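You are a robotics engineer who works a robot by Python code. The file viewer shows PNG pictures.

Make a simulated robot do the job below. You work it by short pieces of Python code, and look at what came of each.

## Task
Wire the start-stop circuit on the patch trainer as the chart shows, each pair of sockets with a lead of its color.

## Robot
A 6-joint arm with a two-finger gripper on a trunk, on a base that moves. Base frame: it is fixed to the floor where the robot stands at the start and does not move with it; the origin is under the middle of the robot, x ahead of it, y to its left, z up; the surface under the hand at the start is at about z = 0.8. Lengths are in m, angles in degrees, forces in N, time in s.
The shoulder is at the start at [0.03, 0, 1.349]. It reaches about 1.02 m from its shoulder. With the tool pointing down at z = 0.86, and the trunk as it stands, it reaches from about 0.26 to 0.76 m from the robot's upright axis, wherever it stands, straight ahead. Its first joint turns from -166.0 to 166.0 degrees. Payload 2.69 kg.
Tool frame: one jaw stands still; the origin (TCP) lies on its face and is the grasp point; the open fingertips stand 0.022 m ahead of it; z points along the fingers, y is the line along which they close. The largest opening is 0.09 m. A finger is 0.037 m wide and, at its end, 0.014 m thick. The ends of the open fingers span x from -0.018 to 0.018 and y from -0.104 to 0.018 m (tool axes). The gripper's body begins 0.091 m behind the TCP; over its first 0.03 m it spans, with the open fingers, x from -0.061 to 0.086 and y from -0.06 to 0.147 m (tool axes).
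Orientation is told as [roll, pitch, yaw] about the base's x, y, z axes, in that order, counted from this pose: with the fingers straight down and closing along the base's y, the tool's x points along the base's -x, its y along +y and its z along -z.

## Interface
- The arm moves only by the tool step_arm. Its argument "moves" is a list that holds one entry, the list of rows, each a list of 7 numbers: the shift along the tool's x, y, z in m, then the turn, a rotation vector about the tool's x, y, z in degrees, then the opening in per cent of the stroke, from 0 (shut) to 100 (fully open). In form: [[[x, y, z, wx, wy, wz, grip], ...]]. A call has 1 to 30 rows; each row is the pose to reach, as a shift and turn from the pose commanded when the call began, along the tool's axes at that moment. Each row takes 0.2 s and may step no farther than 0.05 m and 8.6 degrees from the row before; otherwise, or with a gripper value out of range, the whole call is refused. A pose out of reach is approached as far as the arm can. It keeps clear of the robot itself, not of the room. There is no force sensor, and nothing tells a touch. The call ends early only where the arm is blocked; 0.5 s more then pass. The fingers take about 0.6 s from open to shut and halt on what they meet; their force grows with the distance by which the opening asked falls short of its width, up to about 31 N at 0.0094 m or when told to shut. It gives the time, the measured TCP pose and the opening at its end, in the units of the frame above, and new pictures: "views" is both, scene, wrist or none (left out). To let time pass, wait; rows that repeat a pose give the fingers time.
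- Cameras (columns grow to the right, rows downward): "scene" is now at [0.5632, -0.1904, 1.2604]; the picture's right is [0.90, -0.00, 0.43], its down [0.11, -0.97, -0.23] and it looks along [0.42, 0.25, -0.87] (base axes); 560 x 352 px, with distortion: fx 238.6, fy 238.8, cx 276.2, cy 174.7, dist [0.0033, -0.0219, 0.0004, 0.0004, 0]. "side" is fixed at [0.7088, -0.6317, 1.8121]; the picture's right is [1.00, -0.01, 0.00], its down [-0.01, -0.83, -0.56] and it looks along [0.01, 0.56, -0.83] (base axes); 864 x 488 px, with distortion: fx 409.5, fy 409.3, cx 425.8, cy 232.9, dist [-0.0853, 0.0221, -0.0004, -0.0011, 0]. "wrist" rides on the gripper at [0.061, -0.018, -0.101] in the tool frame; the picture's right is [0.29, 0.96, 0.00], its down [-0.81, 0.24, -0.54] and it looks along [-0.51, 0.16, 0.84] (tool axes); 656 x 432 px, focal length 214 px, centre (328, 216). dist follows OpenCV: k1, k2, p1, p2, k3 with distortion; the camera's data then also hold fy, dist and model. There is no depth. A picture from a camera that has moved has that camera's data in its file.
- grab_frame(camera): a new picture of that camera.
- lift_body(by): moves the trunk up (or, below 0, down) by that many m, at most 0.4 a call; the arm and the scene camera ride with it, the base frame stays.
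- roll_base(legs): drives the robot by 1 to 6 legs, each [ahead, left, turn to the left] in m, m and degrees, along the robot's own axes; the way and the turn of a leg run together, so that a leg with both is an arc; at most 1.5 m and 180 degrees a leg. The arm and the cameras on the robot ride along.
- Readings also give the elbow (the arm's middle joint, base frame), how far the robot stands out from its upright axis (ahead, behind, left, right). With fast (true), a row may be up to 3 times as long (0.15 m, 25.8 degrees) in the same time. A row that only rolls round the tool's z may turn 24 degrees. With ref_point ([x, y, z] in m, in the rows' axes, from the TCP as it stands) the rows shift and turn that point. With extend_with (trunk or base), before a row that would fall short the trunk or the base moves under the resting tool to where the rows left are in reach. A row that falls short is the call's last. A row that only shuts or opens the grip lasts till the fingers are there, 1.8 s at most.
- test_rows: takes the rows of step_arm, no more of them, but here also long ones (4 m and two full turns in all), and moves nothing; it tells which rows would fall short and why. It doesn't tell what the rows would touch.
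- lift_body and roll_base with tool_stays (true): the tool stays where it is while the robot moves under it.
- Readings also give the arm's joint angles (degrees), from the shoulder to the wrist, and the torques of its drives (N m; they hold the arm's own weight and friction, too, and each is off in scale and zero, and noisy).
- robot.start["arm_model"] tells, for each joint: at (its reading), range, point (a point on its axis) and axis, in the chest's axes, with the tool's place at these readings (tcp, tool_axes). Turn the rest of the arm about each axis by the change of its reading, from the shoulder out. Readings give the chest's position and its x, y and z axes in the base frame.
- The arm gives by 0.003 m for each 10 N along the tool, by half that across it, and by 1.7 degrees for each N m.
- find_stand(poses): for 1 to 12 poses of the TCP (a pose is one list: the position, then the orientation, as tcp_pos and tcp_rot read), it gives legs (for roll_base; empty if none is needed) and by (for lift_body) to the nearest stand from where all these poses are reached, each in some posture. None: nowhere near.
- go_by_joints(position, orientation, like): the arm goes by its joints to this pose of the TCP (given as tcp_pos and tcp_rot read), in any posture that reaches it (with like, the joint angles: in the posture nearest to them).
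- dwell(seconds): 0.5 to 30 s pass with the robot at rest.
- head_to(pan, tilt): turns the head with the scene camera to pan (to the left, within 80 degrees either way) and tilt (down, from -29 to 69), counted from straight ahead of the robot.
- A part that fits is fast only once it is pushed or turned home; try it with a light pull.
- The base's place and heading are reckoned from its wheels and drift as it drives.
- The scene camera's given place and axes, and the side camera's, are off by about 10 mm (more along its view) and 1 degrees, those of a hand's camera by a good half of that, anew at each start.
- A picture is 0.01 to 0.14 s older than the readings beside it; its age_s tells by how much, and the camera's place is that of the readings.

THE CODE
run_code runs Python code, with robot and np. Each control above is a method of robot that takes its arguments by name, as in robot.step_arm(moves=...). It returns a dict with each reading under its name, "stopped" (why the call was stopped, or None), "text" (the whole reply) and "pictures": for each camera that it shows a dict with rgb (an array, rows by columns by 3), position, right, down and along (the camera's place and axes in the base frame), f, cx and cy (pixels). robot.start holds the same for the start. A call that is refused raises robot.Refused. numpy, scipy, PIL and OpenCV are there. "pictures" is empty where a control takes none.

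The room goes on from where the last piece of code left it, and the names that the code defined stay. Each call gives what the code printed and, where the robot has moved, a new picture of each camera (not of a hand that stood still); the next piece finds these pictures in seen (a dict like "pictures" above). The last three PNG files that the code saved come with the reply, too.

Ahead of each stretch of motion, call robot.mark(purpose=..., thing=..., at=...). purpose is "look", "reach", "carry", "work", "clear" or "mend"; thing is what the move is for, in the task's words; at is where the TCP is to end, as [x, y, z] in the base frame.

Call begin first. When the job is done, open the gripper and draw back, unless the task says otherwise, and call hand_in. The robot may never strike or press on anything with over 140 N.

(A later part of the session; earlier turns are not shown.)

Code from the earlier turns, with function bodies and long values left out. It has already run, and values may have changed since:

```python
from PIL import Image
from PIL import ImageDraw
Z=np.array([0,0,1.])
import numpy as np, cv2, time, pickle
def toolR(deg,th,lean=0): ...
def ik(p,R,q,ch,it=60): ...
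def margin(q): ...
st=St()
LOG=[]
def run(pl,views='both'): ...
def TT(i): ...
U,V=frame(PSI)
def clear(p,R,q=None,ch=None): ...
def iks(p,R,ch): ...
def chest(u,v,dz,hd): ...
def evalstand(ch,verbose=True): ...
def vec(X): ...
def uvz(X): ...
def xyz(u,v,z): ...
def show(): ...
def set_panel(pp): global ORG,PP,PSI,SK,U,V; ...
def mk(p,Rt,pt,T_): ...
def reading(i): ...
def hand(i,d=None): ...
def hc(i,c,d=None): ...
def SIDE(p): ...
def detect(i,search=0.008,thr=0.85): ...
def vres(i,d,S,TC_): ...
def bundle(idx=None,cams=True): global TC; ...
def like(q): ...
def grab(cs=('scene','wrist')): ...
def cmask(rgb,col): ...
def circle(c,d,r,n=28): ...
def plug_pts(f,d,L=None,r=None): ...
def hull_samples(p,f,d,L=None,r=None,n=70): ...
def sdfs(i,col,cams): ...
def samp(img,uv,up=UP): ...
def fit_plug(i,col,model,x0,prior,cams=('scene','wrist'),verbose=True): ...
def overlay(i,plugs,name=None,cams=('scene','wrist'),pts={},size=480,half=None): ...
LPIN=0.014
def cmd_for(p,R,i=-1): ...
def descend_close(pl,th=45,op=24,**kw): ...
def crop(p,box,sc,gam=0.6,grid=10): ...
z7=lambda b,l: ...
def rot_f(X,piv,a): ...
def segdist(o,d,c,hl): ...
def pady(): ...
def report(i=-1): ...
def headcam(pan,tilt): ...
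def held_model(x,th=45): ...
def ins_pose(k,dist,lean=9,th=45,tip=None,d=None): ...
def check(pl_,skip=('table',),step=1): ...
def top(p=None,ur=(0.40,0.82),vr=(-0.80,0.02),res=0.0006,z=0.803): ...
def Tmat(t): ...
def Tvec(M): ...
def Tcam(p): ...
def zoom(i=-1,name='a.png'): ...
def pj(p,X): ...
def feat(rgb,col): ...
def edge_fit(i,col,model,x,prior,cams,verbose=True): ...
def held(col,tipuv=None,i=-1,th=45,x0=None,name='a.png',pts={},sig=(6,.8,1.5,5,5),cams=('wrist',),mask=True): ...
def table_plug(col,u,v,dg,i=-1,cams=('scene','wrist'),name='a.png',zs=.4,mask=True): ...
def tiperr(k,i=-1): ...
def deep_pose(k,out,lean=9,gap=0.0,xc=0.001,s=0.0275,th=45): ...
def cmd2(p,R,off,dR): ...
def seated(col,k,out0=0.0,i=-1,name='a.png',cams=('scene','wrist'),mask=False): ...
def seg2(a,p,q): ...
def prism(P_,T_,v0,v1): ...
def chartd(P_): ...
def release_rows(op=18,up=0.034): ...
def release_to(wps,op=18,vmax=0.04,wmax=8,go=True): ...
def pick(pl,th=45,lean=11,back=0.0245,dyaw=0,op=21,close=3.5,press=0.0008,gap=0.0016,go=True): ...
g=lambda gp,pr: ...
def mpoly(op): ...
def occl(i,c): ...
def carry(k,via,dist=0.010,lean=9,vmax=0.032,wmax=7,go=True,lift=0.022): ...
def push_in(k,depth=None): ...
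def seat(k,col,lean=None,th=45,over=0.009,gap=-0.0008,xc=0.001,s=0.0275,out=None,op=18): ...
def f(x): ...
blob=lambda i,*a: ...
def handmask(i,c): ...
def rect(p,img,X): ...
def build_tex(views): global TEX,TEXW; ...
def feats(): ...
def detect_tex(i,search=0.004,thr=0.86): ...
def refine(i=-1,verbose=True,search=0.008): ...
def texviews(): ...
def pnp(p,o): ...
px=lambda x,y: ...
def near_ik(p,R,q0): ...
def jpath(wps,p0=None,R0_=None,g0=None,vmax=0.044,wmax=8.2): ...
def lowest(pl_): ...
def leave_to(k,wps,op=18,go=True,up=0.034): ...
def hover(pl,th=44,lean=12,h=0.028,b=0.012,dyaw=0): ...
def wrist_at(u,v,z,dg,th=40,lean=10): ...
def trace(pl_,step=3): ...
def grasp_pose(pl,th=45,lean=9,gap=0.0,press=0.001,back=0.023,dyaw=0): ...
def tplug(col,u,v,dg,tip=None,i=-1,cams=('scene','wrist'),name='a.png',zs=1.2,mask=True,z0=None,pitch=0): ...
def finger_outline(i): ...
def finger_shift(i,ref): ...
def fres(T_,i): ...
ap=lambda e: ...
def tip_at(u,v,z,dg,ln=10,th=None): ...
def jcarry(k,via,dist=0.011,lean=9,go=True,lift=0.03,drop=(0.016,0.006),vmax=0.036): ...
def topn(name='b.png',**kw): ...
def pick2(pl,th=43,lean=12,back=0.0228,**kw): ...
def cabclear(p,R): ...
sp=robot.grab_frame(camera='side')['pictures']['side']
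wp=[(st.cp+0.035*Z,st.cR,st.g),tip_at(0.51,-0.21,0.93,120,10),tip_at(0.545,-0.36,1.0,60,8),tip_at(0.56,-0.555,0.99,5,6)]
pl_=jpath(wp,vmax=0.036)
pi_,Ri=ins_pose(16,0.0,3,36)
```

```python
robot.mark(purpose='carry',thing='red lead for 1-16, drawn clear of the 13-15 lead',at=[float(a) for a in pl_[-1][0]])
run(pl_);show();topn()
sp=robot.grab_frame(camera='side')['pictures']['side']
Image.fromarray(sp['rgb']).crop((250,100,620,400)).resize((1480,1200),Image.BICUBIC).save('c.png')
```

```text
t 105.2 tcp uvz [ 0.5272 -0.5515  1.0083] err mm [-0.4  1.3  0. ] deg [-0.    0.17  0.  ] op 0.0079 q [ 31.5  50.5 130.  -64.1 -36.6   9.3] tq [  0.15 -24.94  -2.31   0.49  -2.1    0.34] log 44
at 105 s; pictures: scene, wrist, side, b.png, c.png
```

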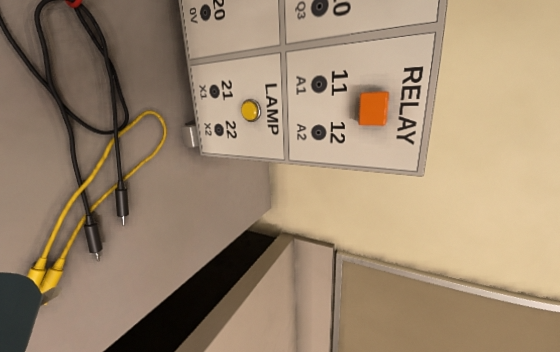

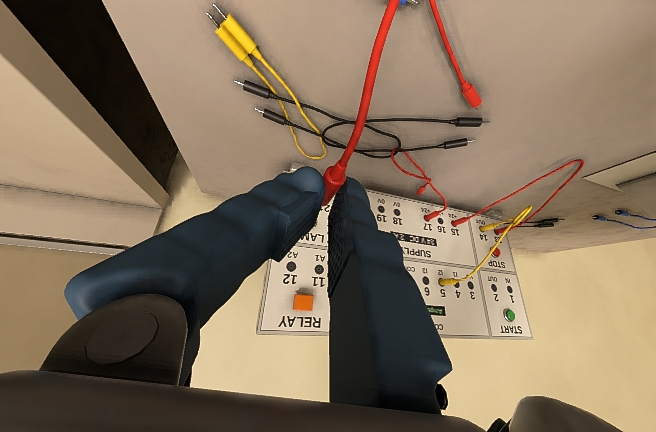

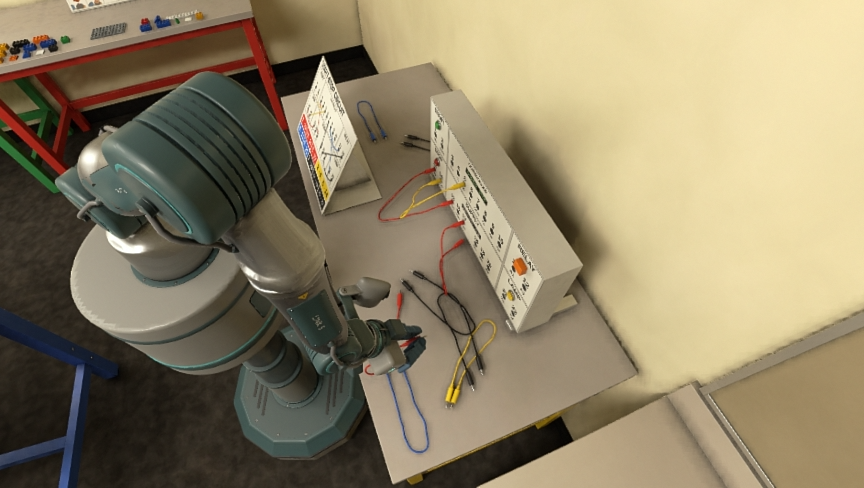

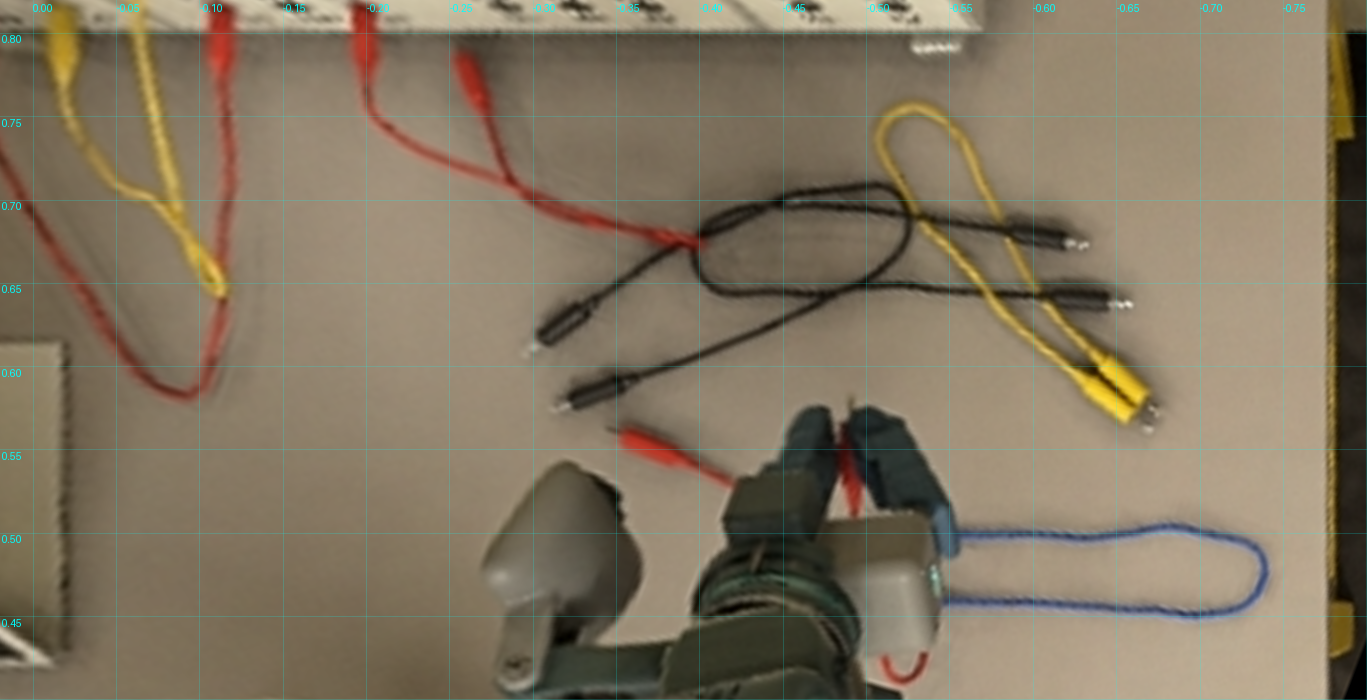

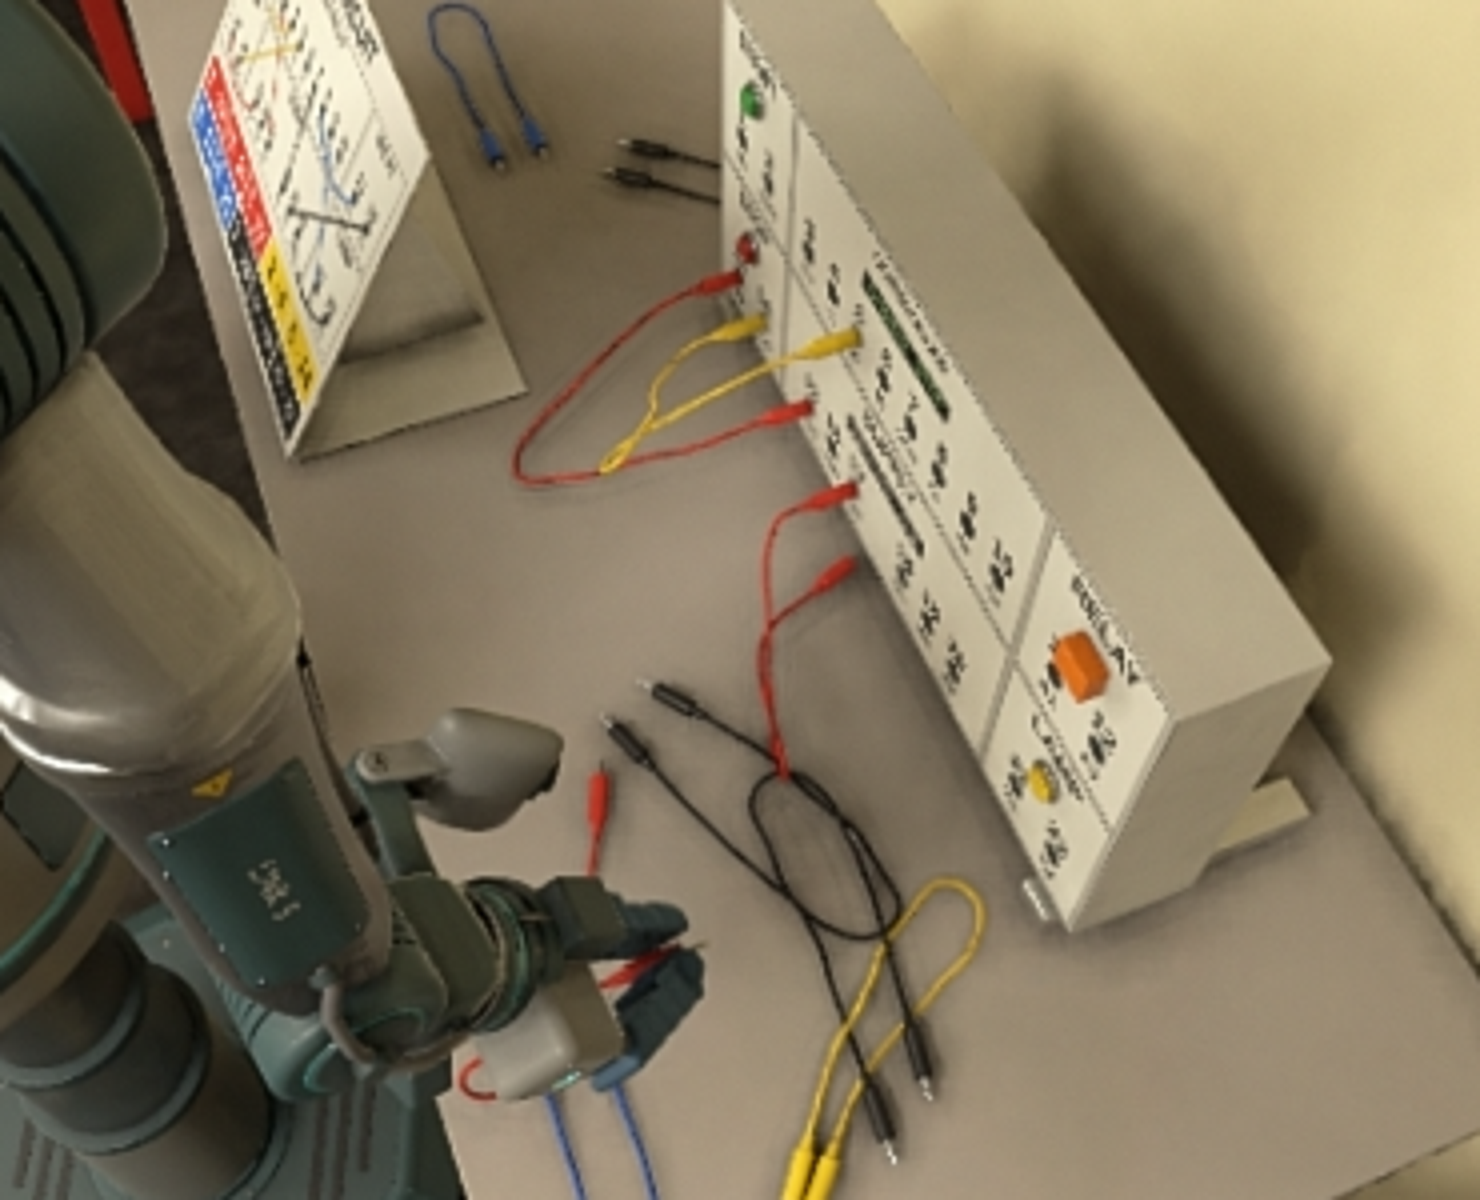

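```python
refine(); 
pl_=jcarry(16,[tip_at(0.585,-0.37,0.985,2,4),tip_at(0.635,-0.235,0.945,0,3),tip_at(0.71,-0.2,0.89,0,2)],lean=2,lift=0.0,go=False)
def jcarry(k,via,dist=0.011,lean=9,go=True,lift=0.03,drop=(0.016,0.006),vmax=0.036,force=False):
    pi_,Ri=ins_pose(k,dist,lean,st.th);st.ilean=lean
    wp=([(st.cp+lift*Z,st.cR,st.g)] if lift else [])+via+[(pi_-drop[0]*U+drop[1]*Z,Ri,st.g),(pi_,Ri,st.g)]
    pl_=jpath(wp,vmax=vmax)
    if (check(pl_) or force) and go: run(pl_);show();refine();report();zoom()
    return pl_
via=[tip_at(0.585,-0.37,0.985,2,4),tip_at(0.635,-0.235,0.945,0,3),tip_at(0.71,-0.2,0.89,0,2)]
pl_=jcarry(16,via,lean=2,lift=0.0,go=False)
trace(pl_,2);print([cabclear(p,R) for p,R,g in pl_[::2]])
```

```text
log 44 {'w': ([1, 2, 11, 12, 3, 6, 18, 16, 19], 0), 's': ([11, 12, 21, 22, 20], 12)} d mm [-0.4 -0.9  0.1] sd [0.34 0.16 0.34] chi 0.69
rows 16 clear (0.015, 'plug17', 'mfin') joint margin 2.6 max step 10.3 min|q5| 32.0 end q [-30.  71. 105.   5. -32.   3.]
rows 16 clear (0.015, 'plug17', 'mfin') joint margin 2.6 max step 9.9 min|q5| 32.0 end q [-30.  71. 105.   5. -32.   3.]
0 [ 0.531 -0.535  1.009] [ 30.  51. 131. -61. -38.   8.] (0.118, 'chest', 'head')
2 [ 0.541 -0.465  1.011] [ 21.  51. 138. -48. -44.   2.] (0.076, 'chest', 'wrist')
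4 [ 0.548 -0.395  1.009] [  8.  52. 144. -29. -51.  -2.] (0.039, 'chest', 'wrist')
6 [ 0.564 -0.328  0.994] [ -9.  54. 143. -12. -52.  -1.] (0.035, 'chest', 'wrist')
8 [ 0.586 -0.263  0.978] [-23.  56. 140.  -2. -51.   4.] (0.05, 'chest', 'wrist')
10 [ 0.624 -0.217  0.946] [-31.  61. 131.   7. -48.   6.] (0.084, 'chart', 'head')
12 [ 0.679 -0.193  0.908] [-33.  66. 119.   9. -41.   5.] (0.055, 'chart', 'head')
14 [ 0.738 -0.192  0.886] [-31.  70. 108.   5. -34.   3.] (0.026, 'plug17', 'mfin')
15 [ 0.751 -0.192  0.881] [-30.  71. 105.   5. -32.   3.] (0.015, 'plug17', 'mfin')
[(0.355, 'y1', 'head'), (0.309, 'y1', 'head'), (0.255, 'y1', 'ffin'), (0.196, 'y1', 'ffin'), (0.143, 'y1', 'ffin'), (0.082, 'y1', 'ffin'), (0.013, 'y1', 'ffin'), (-0.015, 'y1', 'ffin')]
at 105 s; pictures: none, as the robot has not moved
```

```python
via=[tip_at(0.60,-0.38,0.985,2,4),tip_at(0.645,-0.24,0.945,0,3),tip_at(0.715,-0.2,0.89,0,2)]
robot.mark(purpose='carry',thing='red plug to socket 16',at=[float(a) for a in ins_pose(16,0.011,2,36)[0]])
pl_=jcarry(16,via,lean=2,lift=0.0,go=True);topn()
```

```text
rows 16 clear (0.015, 'plug17', 'mfin') joint margin 5.1 max step 9.3 min|q5| 32.0 end q [-30.  71. 105.   5. -32.   3.]
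t 109.5 tcp uvz [ 0.7504 -0.1926  0.8798] err mm [-1.1 -1.  -1.7] deg [-0.13 -0.17  0.07] op 0.0079 q [-30.4  70.9 105.6   4.8 -33.4   2.6] tq [ -0.89 -30.87  -4.83   0.09  -2.02   0.43] log 45
log 45 {'w': ([18, 19], 12), 's': ([16], 5)} d mm [-0.1  0.2 -0.2] sd [0.06 0.09 0.09] chi 0.72
hand-cmd mm [-0.7 -0.3 -1.6] deg [-0.13 -0.15  0.07] corner z 0.8516
at 109 s; pictures: scene, wrist, side, a.png, b.png
```

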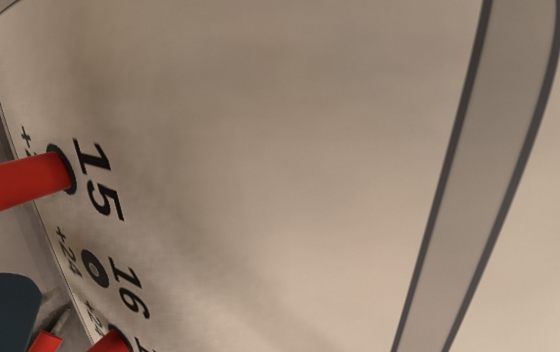

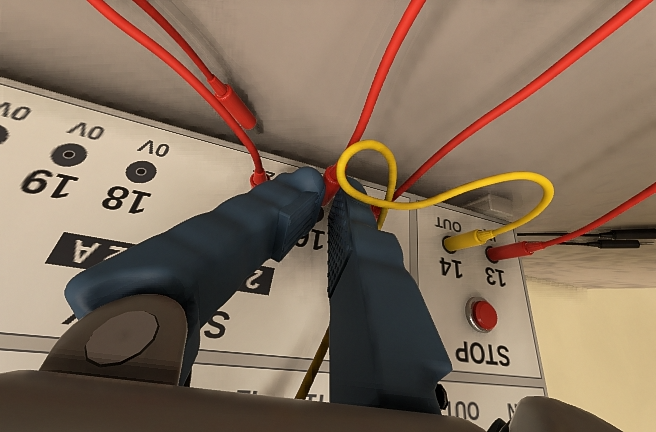

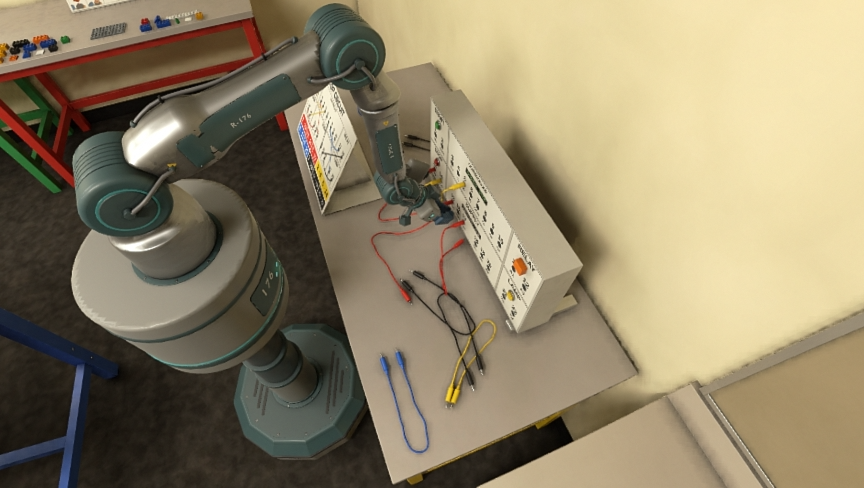

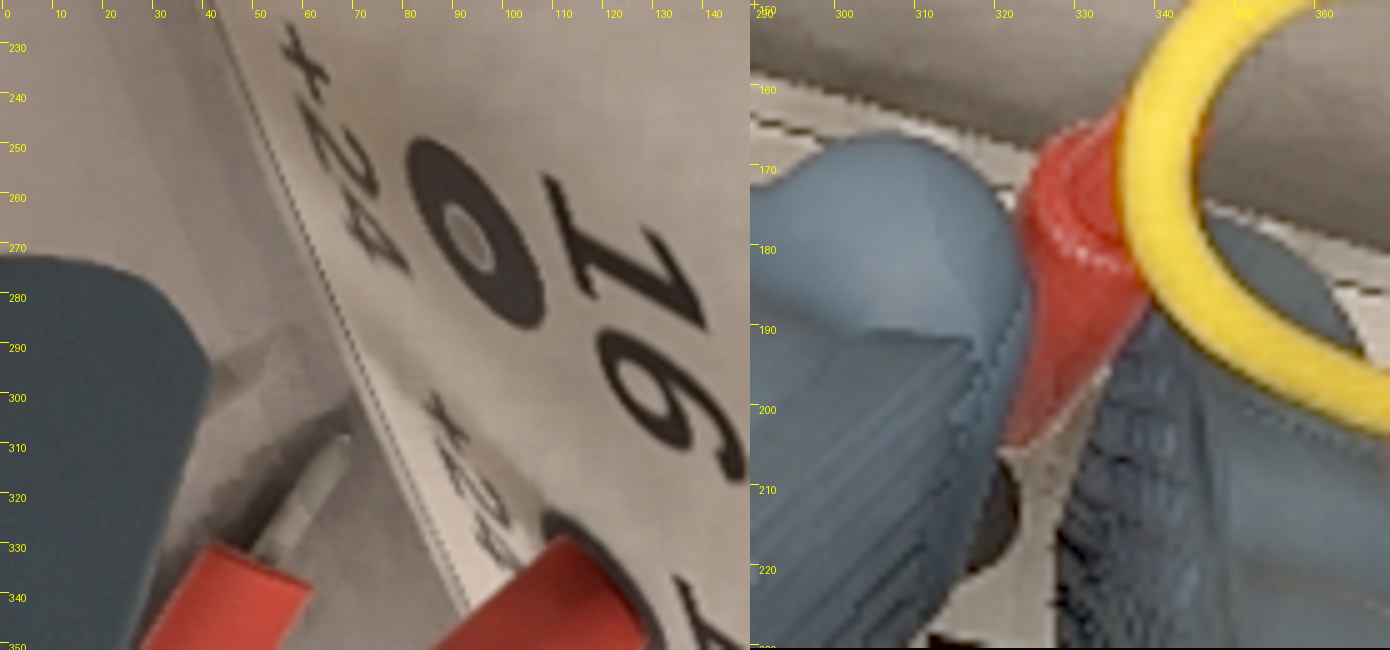

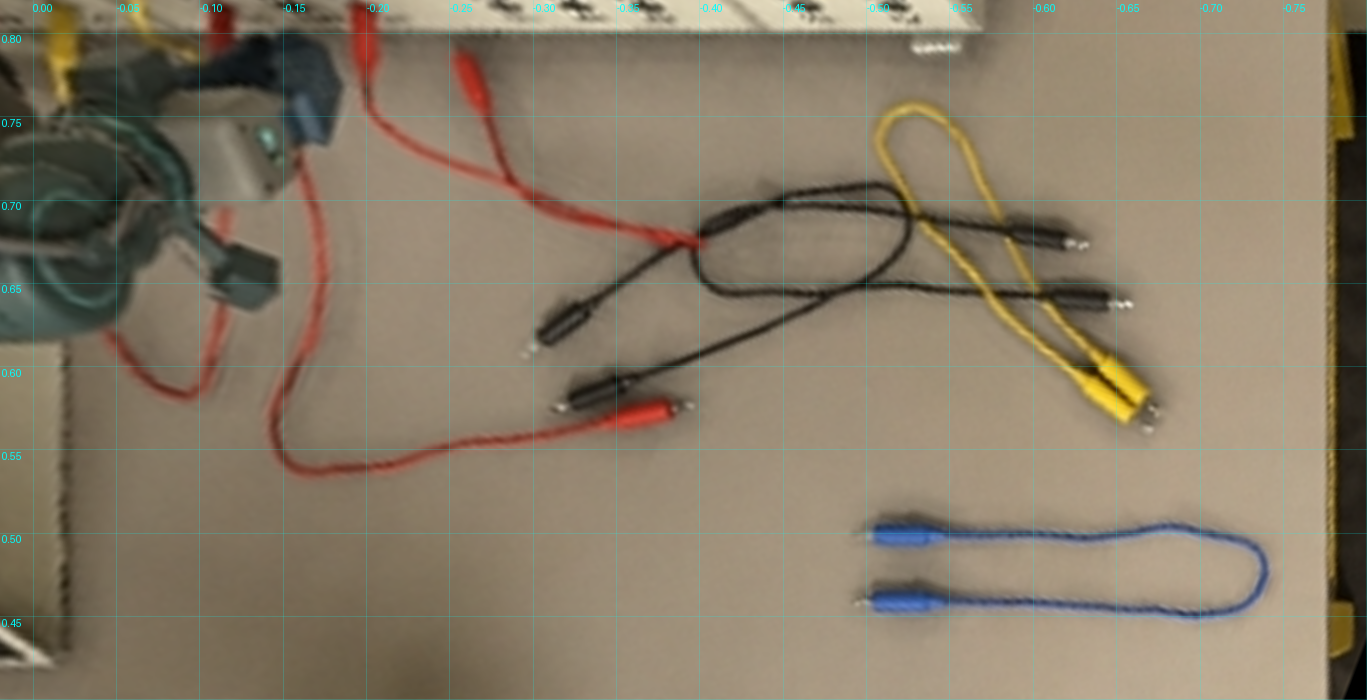

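```python
def tipzoom(i=-1,box=(30,262,100,322),name='a.png',k=None):
    i%=len(LOG);a=LOG[i]['pics']['scene']['rgb'].astype(float);x0,y0,x1,y1=box;c=a[y0:y1,x0:x1];sc=10
    g=c.mean(2);lo,hi=np.percentile(g,[25,99]);A=np.clip((g-lo)/(hi-lo),0,1)*255
    h=(c[...,1]-c[...,0]*.5-c[...,2]*.5);h=cv2.GaussianBlur(h,(0,0),.7);B=np.clip((h-np.median(h))*18+128,0,255)
    ims=[]
    hp,hR=hand(i);p=hc(i,'scene');t=hp+hR@st.tip;d=hR@st.d
    for M in(A,B):
        im=Image.fromarray(M.astype(np.uint8)).convert('RGB').resize(((x1-x0)*sc,(y1-y0)*sc),Image.BICUBIC);dr=ImageDraw.Draw(im)
        g_=lambda X:(pj(p,X)-[x0,y0]+.5)*sc
        for x in range(-(-x0//10)*10,x1,10): dr.text(((x-x0+.5)*sc,0),'|%d'%x,fill=(255,255,0))
        for y in range(-(-y0//10)*10,y1,10): dr.text((0,(y-y0+.5)*sc-5),'-%d'%y,fill=(255,255,0))
        hh=cv2.convexHull(g_(np.r_[circle(t,d,.002),circle(t-d*LPIN,d,.002)]).astype(np.float32))[:,0]
        for q in hh: dr.ellipse([q[0]-1,q[1]-1,q[0]+1,q[1]+1],fill=(0,255,255))
        q=g_(t);dr.ellipse([q[0]-3,q[1]-3,q[0]+3,q[1]+3],outline=(255,0,0))
        ims.append(np.asarray(im))
    Image.fromarray(np.hstack(ims)).save(name);print('model tip px',pj(p,t).round(1))
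tipzoom();tiperr(16)
```

```text
model tip px [ 58.  288.5]
tip - socket mm [-11.6  -0.4  -1.5] dir [1.    0.001 0.003]
at 109 s; pictures: a.png
```

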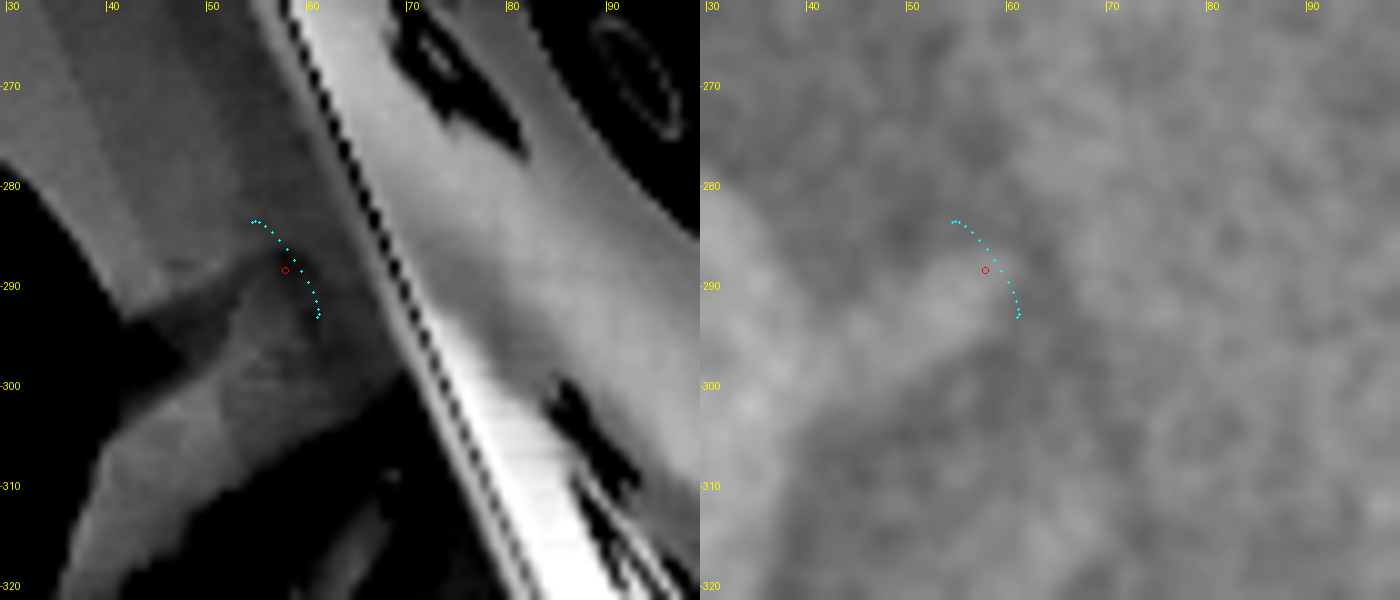

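```python
held('r',(59.3,289.3),i=44,th=36,x0=st.hx,name=None,mask=False)
robot.mark(purpose='work',thing='push red plug into socket 16',at=[float(a) for a in ins_pose(16,-0.006,2,36)[0]])
push_in(16,0.0062)
```

```text
edges {'wrist': 34} median px 0.16 sd [0.1 0.1 0.3 0.7 0.3]
held x [-3.2  0.2  3.9  1.1 -3.5] tip [-0.016  -0.0071  0.0327] world tip [ 0.5596 -0.556   0.9908] dir [0.9996 0.025  0.0106]
tip - socket mm [-11.5  -0.5  -0.9] dir [ 1.    -0.002  0.027]
t 110.9 tcp uvz [ 0.7688 -0.191   0.8825] err mm [-2.4  0.2 -0.7] deg [-0.42 -0.63 -0.17] op 0.0079 q [-30.   70.8 102.4   4.9 -28.8   2.2] tq [  0.95 -34.04  -7.46   0.31  -3.32   0.54] log 46
log 46 {'w': ([18, 19], 12), 's': ([], 2)} d mm [-0.6 -0.  -0.3] sd [0.07 0.1  0.09] chi 0.79
hand-cmd mm [-3.2 -0.  -0.7] deg [-0.35 -0.5  -0.18] corner z 0.8542
tip - socket mm [5.2 0.1 1.1] dir [ 1.    -0.004  0.006]
room mm 4.9
at 111 s; pictures: scene, wrist, side, a.png
```

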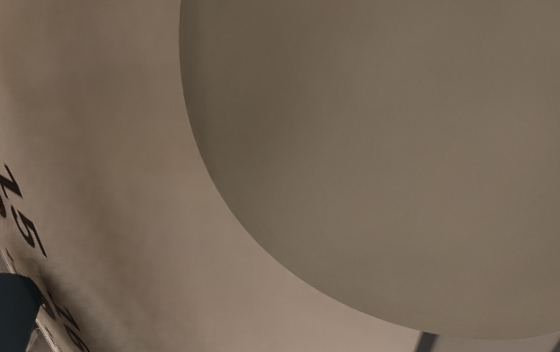

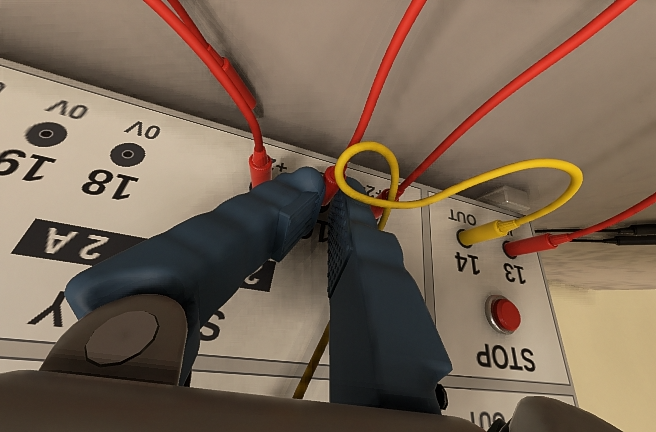

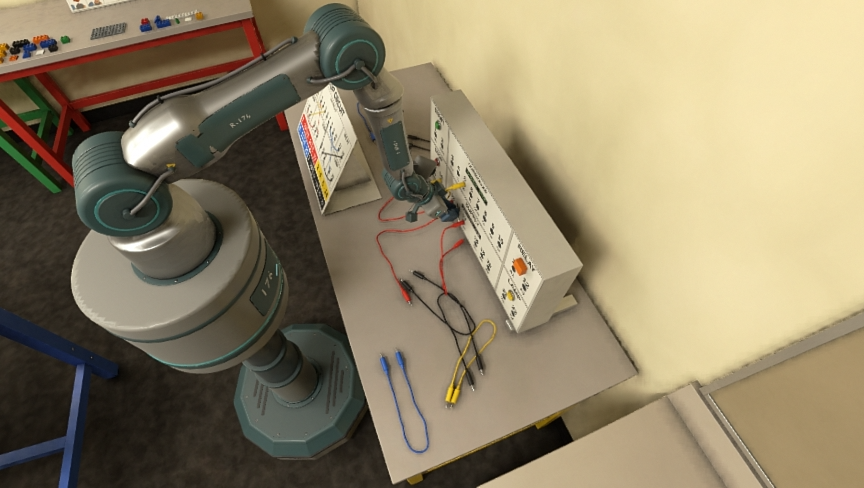

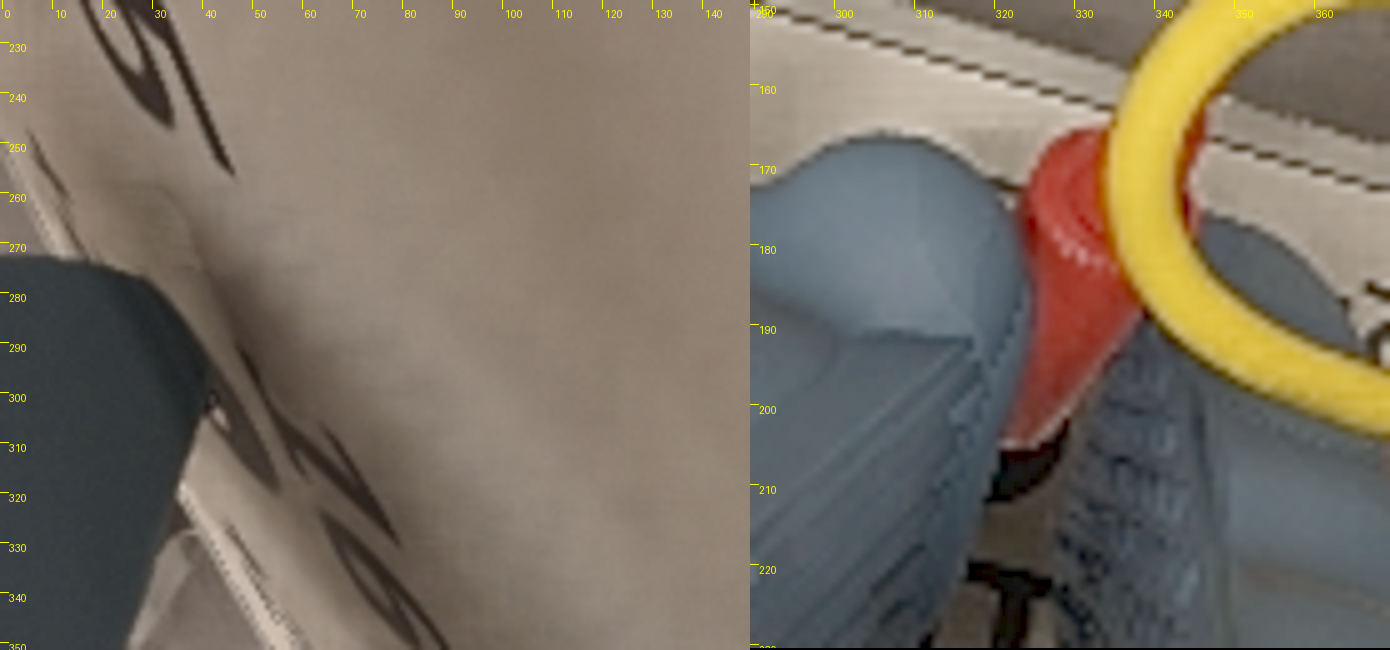

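```python
THR=0.004
def check(pl_,skip=('table',),step=1):
    q=st.q.copy();worst=(9,);mm=999;jump=0;qs=[]
    for p,R,g in pl_[::step]:
        q2,e=ik(p,R,q,st.ch)
        if e>2e-3: print('IK fail at',uvz(p));mm=-1
        jump=max(jump,np.abs(q2-q).max());q=q2;mm=min(mm,margin(q).min());c=clear(p,R,q,st.ch)
        if c[1].startswith('plug') and c[2]=='mfin': c=(round(c[0]+0.008,3),)+c[1:]
        worst=min(worst,c);qs.append(q)
    print('rows',len(pl_),'clear',worst,'joint margin',round(mm,1),'max step',round(jump,1),'min|q5|',np.abs(np.array(qs)[:,4]).min().round(0),'end q',q.round(0))
    return worst[0]>THR and mm>1.5
robot.mark(purpose='work',thing='press red plug home in socket 16 and try it',at=[float(a) for a in deep_pose(16,0,2)[0]])
seat(16,'r',lean=2,th=44,op=17.5)
```

```text
tip - socket mm [5.2 0.1 1.1] dir [ 1.    -0.004  0.006]
rows 13 clear (-0.002, 'plug5', 'motor') joint margin 41.9 max step 8.2 min|q5| 27.0 end q [-31.  75. 104.   9. -43.   3.]
at 111 s; pictures: none, as the robot has not moved
```

```python
for o in(0.009,0):
    p,R=deep_pose(16,o,2,th=44);print(clear(p,R,near_ik(p,R,st.q),st.ch))
THR=-0.003
seat(16,'r',lean=2,th=44,op=17.5);THR=0.004
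```

```text
(0.005, 'plug17', 'mfin')
(0.001, 'plug17', 'mfin')
tip - socket mm [5.2 0.1 1.1] dir [ 1.    -0.004  0.006]
rows 13 clear (-0.002, 'plug5', 'motor') joint margin 41.9 max step 8.2 min|q5| 27.0 end q [-31.  75. 104.   9. -43.   3.]
t 114.9 tcp uvz [ 0.7613 -0.191   0.8729] err mm [-0.4  0.3  0.9] deg [0.04 0.11 0.31] op 0.0098 q [-31.7  74.4 104.5   9.2 -42.9   2.9] tq [  1.17 -29.07  -2.94   0.74  -1.6    0.52] log 47
log 47 {'w': ([18, 19], 12), 's': ([], 2)} d mm [0.9 0.4 0.4] sd [0.08 0.11 0.08] chi 0.86
hand-cmd mm [0.7 0.6 0.9] deg [0.02 0.15 0.35] corner z 0.8447
  edges {'scene': 17, 'wrist': 22} median px 0.16 sd [0.1 0.6 0.6 0.1 0.1]
socket 16 gap mm 0.4 pitch,yaw [ 0.5 -0.9] off [ 0.  -0.9]
at 115 s; pictures: scene, wrist, side, a.png
```

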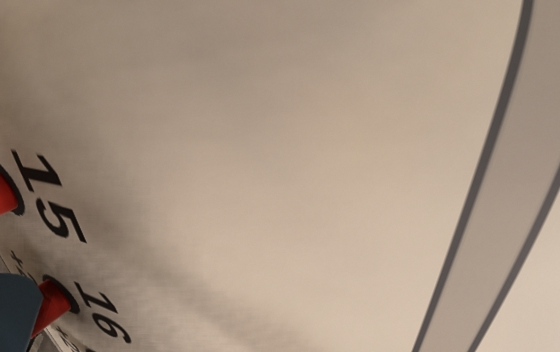

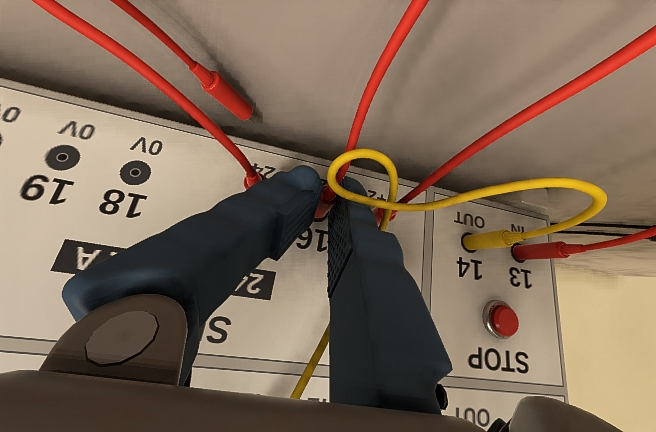

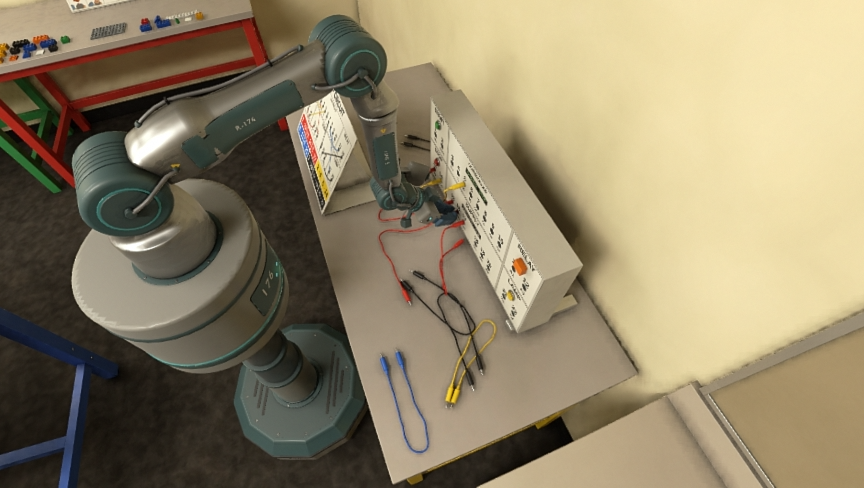

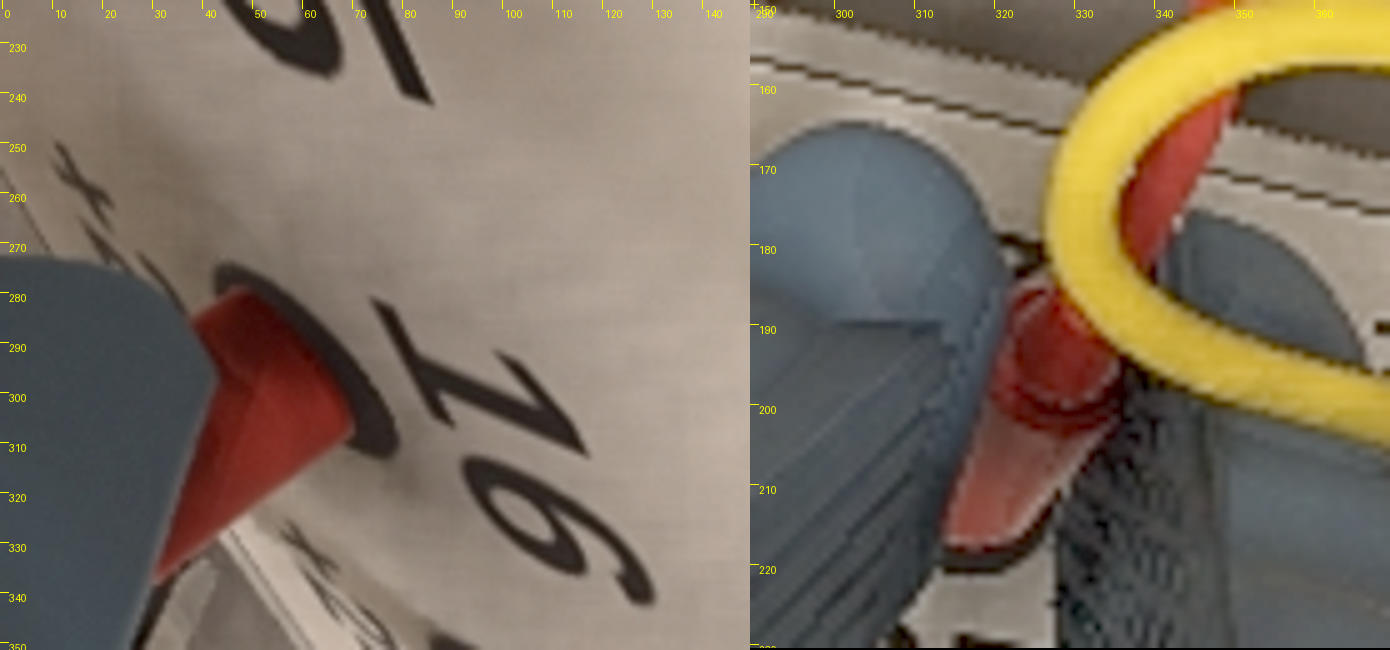

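```python
a=crop(LOG[44]['pics']['scene'],(0,0,180,190),6,gam=0.5,grid=20)
b=crop(LOG[44]['pics']['wrist'],(250,80,500,210),6,gam=0.5,grid=20)
a.save('a.png');b.save('b.png')
sp=robot.grab_frame(camera='side')['pictures']['side']
crop(sp,(385,235,510,415),7,gam=0.6,grid=20).save('c.png')
```

```text
at 115 s; pictures: a.png, b.png, c.png
```

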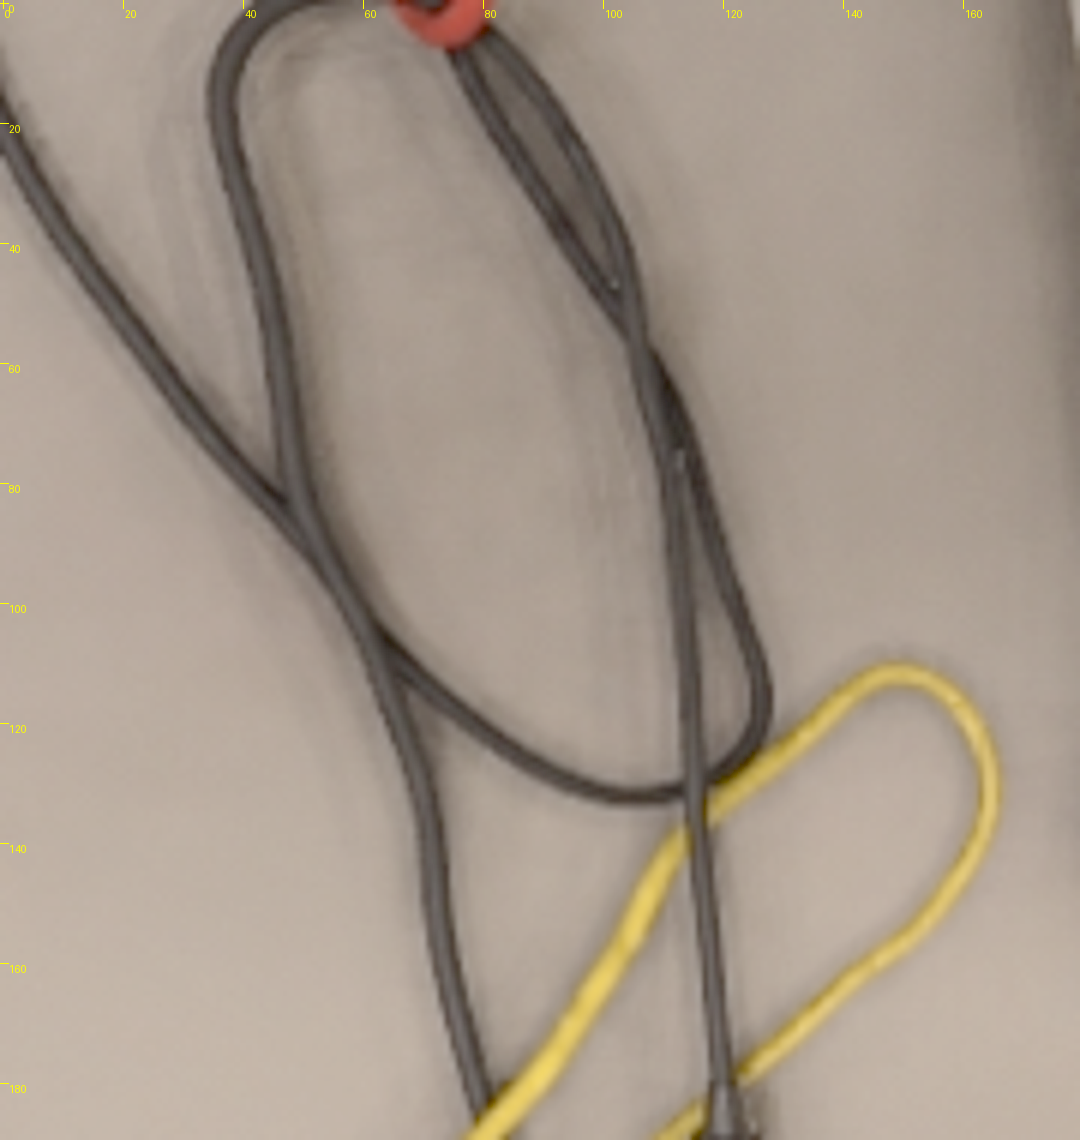

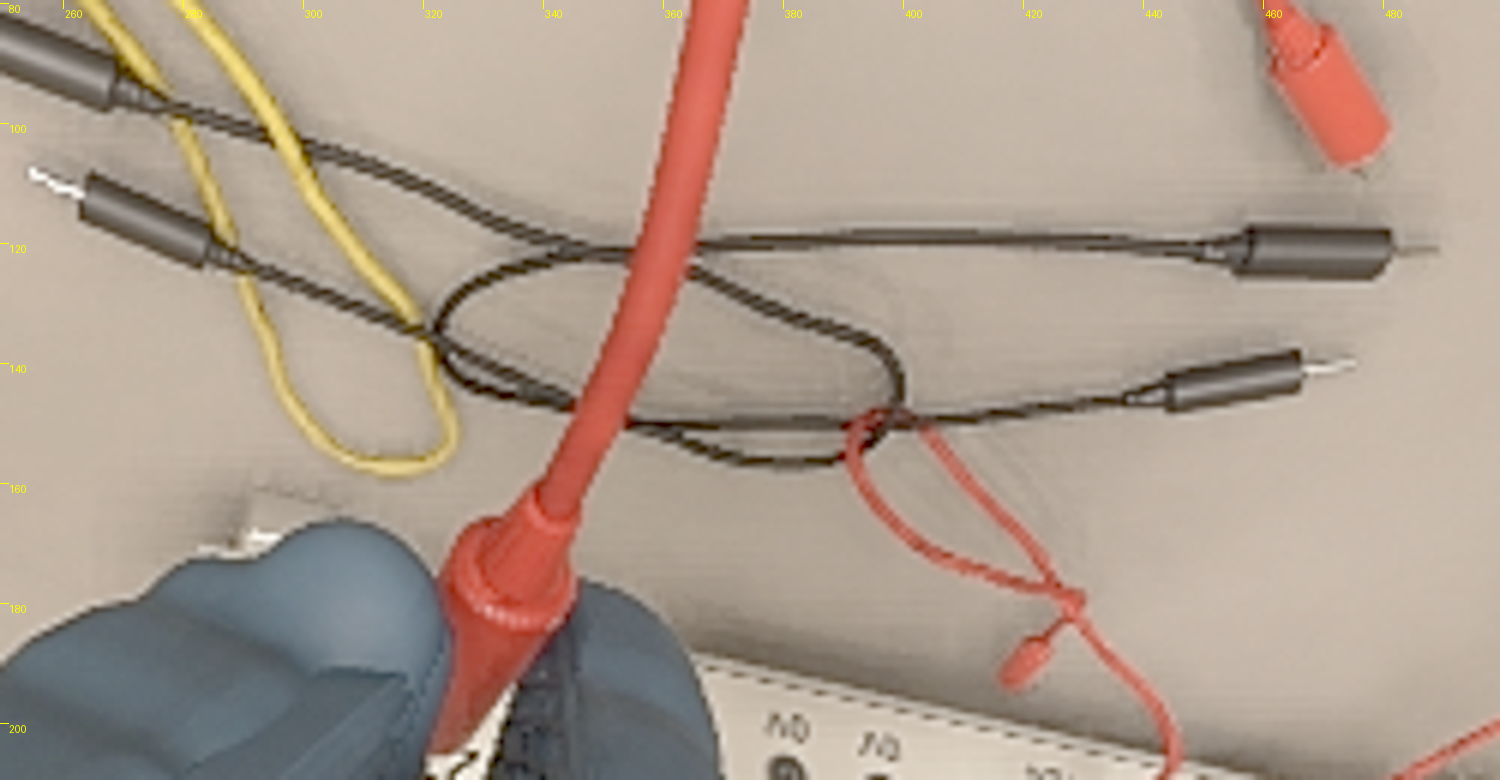

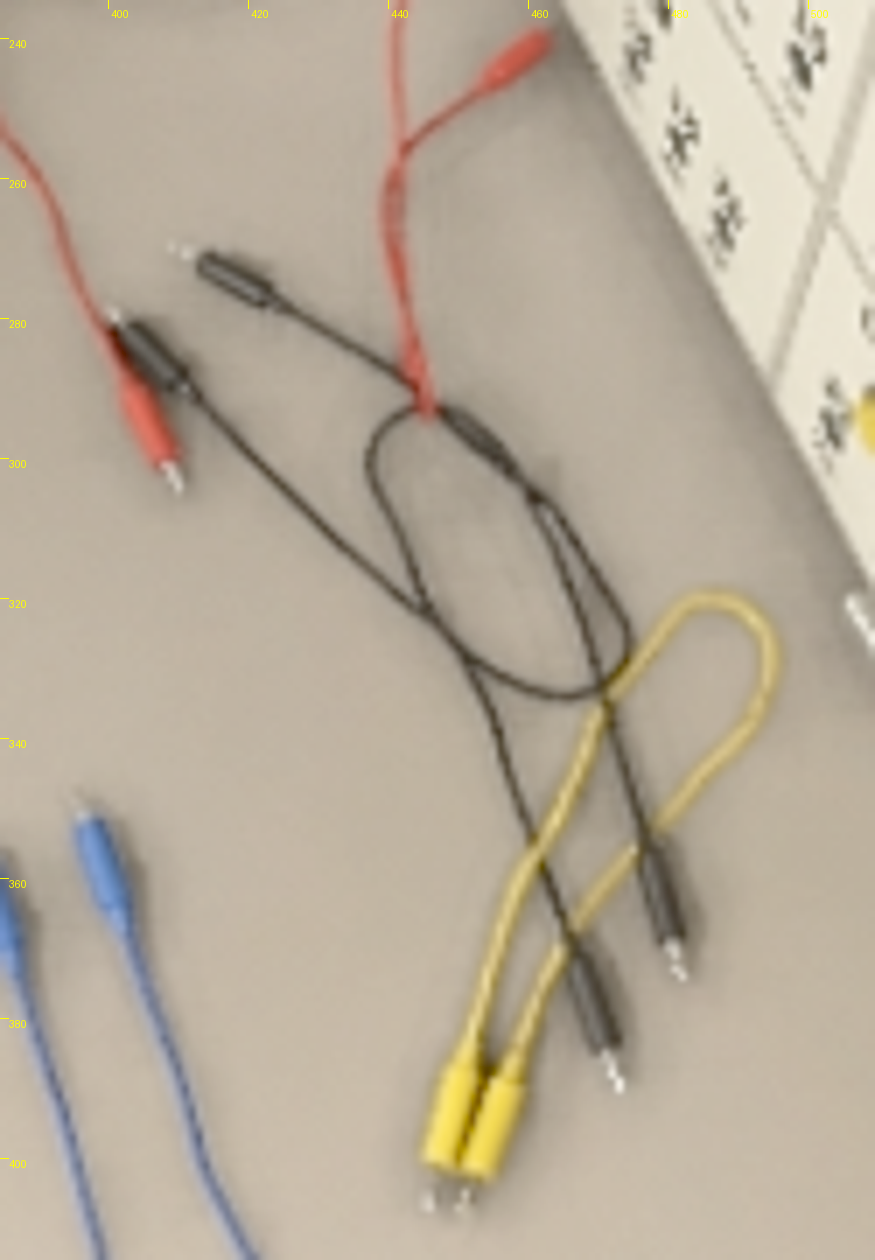

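```python
def leave_to(k,wps,op=18,go=True,up=0.034,force=False):
    rows,p1=release_rows(op,up)
    pl_=rows+jpath([(p1,st.cR,op)]+wps,p0=rows[-1][0],g0=op)
    ok=check(pl_[4:]);print('lowest finger z',lowest(pl_[4:-2]))
    if (ok or force) and go: run(pl_);show();refine();report()
    return pl_
pl=(0.575,-0.385,-80)
ph,Rh=hover(pl,th=43,lean=12)
def tcp_at(u,v,z,dg,th=43,ln=8,g=19): return xyz(u,v,z),toolR(dg,th,ln),g
wps=[tcp_at(0.69,-0.25,0.925,-8,44,4),tcp_at(0.615,-0.325,0.92,-48,43,9),(ph+0.03*Z,Rh,19),(ph,Rh,19)]
pl_=leave_to(16,wps,op=17.5,go=False,up=0.03);trace(pl_,2)
```

```text
rows 12 clear (0.047, 'table', 'mfin') joint margin 20.5 max step 15.1 min|q5| 47.0 end q [-35.  77. 115.  70. -47.  35.]
lowest finger z 0.866
0 [ 0.762 -0.191  0.872] [-31.  75. 104.   9. -43.   3.] (0.002, 'plug17', 'mfin')
2 [ 0.76  -0.189  0.894] [-32.  72. 107.   9. -43.   3.] (0.023, 'plug17', 'mfin')
4 [ 0.704 -0.241  0.923] [-28.  67. 120.   9. -51.   6.] (0.063, 'plug5', 'ffin')
6 [ 0.661 -0.273  0.92 ] [-28.  67. 125.  18. -54.  15.] (0.081, 'plug5', 'head')
8 [ 0.635 -0.303  0.919] [-30.  67. 126.  30. -54.  23.] (0.085, 'plug5', 'head')
10 [ 0.607 -0.333  0.92 ] [-31.  68. 126.  44. -54.  28.] (0.09, 'chest', 'wrist')
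12 [ 0.581 -0.349  0.91 ] [-33.  70. 124.  60. -50.  31.] (0.099, 'chest', 'wrist')
14 [ 0.572 -0.348  0.872] [-35.  75. 117.  70. -47.  34.] (0.064, 'table', 'mfin')
15 [ 0.571 -0.348  0.855] [-35.  77. 115.  70. -47.  35.] (0.047, 'table', 'mfin')
at 115 s; pictures: none, as the robot has not moved
```

```python
print([round(float(min((p+R@np.array(c))[2] for c in[(.018,0,.022),(.018,-.03,.02)])),3) for p,R,g in pl_[:6]],[uvz(p).round(3) for p,R,g in pl_[:5]])
robot.mark(purpose='reach',thing='free plug of the red lead 1-16',at=[float(a) for a in ph])
pl_=leave_to(16,wps,op=17.5,go=True,up=0.034)
pl=tplug('r',*pl[:3],cams=('wrist',),zs=0.05)
crop(LOG[-1]['pics']['wrist'],(250,60,450,230),6,gam=0.6,grid=20).save('b.png')
```

```text
[0.844, 0.844, 0.865, 0.883, 0.895, 0.893] [array([ 0.762, -0.191,  0.872]), array([ 0.762, -0.19 ,  0.872]), array([ 0.76 , -0.189,  0.894]), array([ 0.73 , -0.209,  0.912]), array([ 0.704, -0.241,  0.923])]
rows 12 clear (0.047, 'table', 'mfin') joint margin 20.5 max step 14.7 min|q5| 47.0 end q [-35.  77. 115.  70. -47.  35.]
lowest finger z 0.867
t 118.8 tcp uvz [ 0.5718 -0.3479  0.8567] err mm [0.9 0.4 1.9] deg [-0.16 -0.07 -0.1 ] op 0.016 q [-35.1  77.  115.4  70.8 -47.4  34.3] tq [ -0.76 -26.76   0.5    0.4   -2.12   0.38] log 48
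log 48 {'w': ([21, 22, 10, 18, 19, 20], 12), 's': ([], 0)} d mm [-0.2 -0.3 -0.4] sd [0.26 0.26 0.3 ] chi 0.54
hand-cmd mm [0.1 0.1 1.2] deg [-0.16 -0.02 -0.18] corner z 0.8288
  edges {'wrist': 74} median px 0.1 sd [0.1 0.2 0.3 0.  0. ]
plug u,v,dir,z [  0.5747  -0.3858 -84.8333   0.8066] moved [-0.3 -0.8 -4.8 -0.  -0. ]
at 119 s; pictures: scene, wrist, side, a.png, b.png
```

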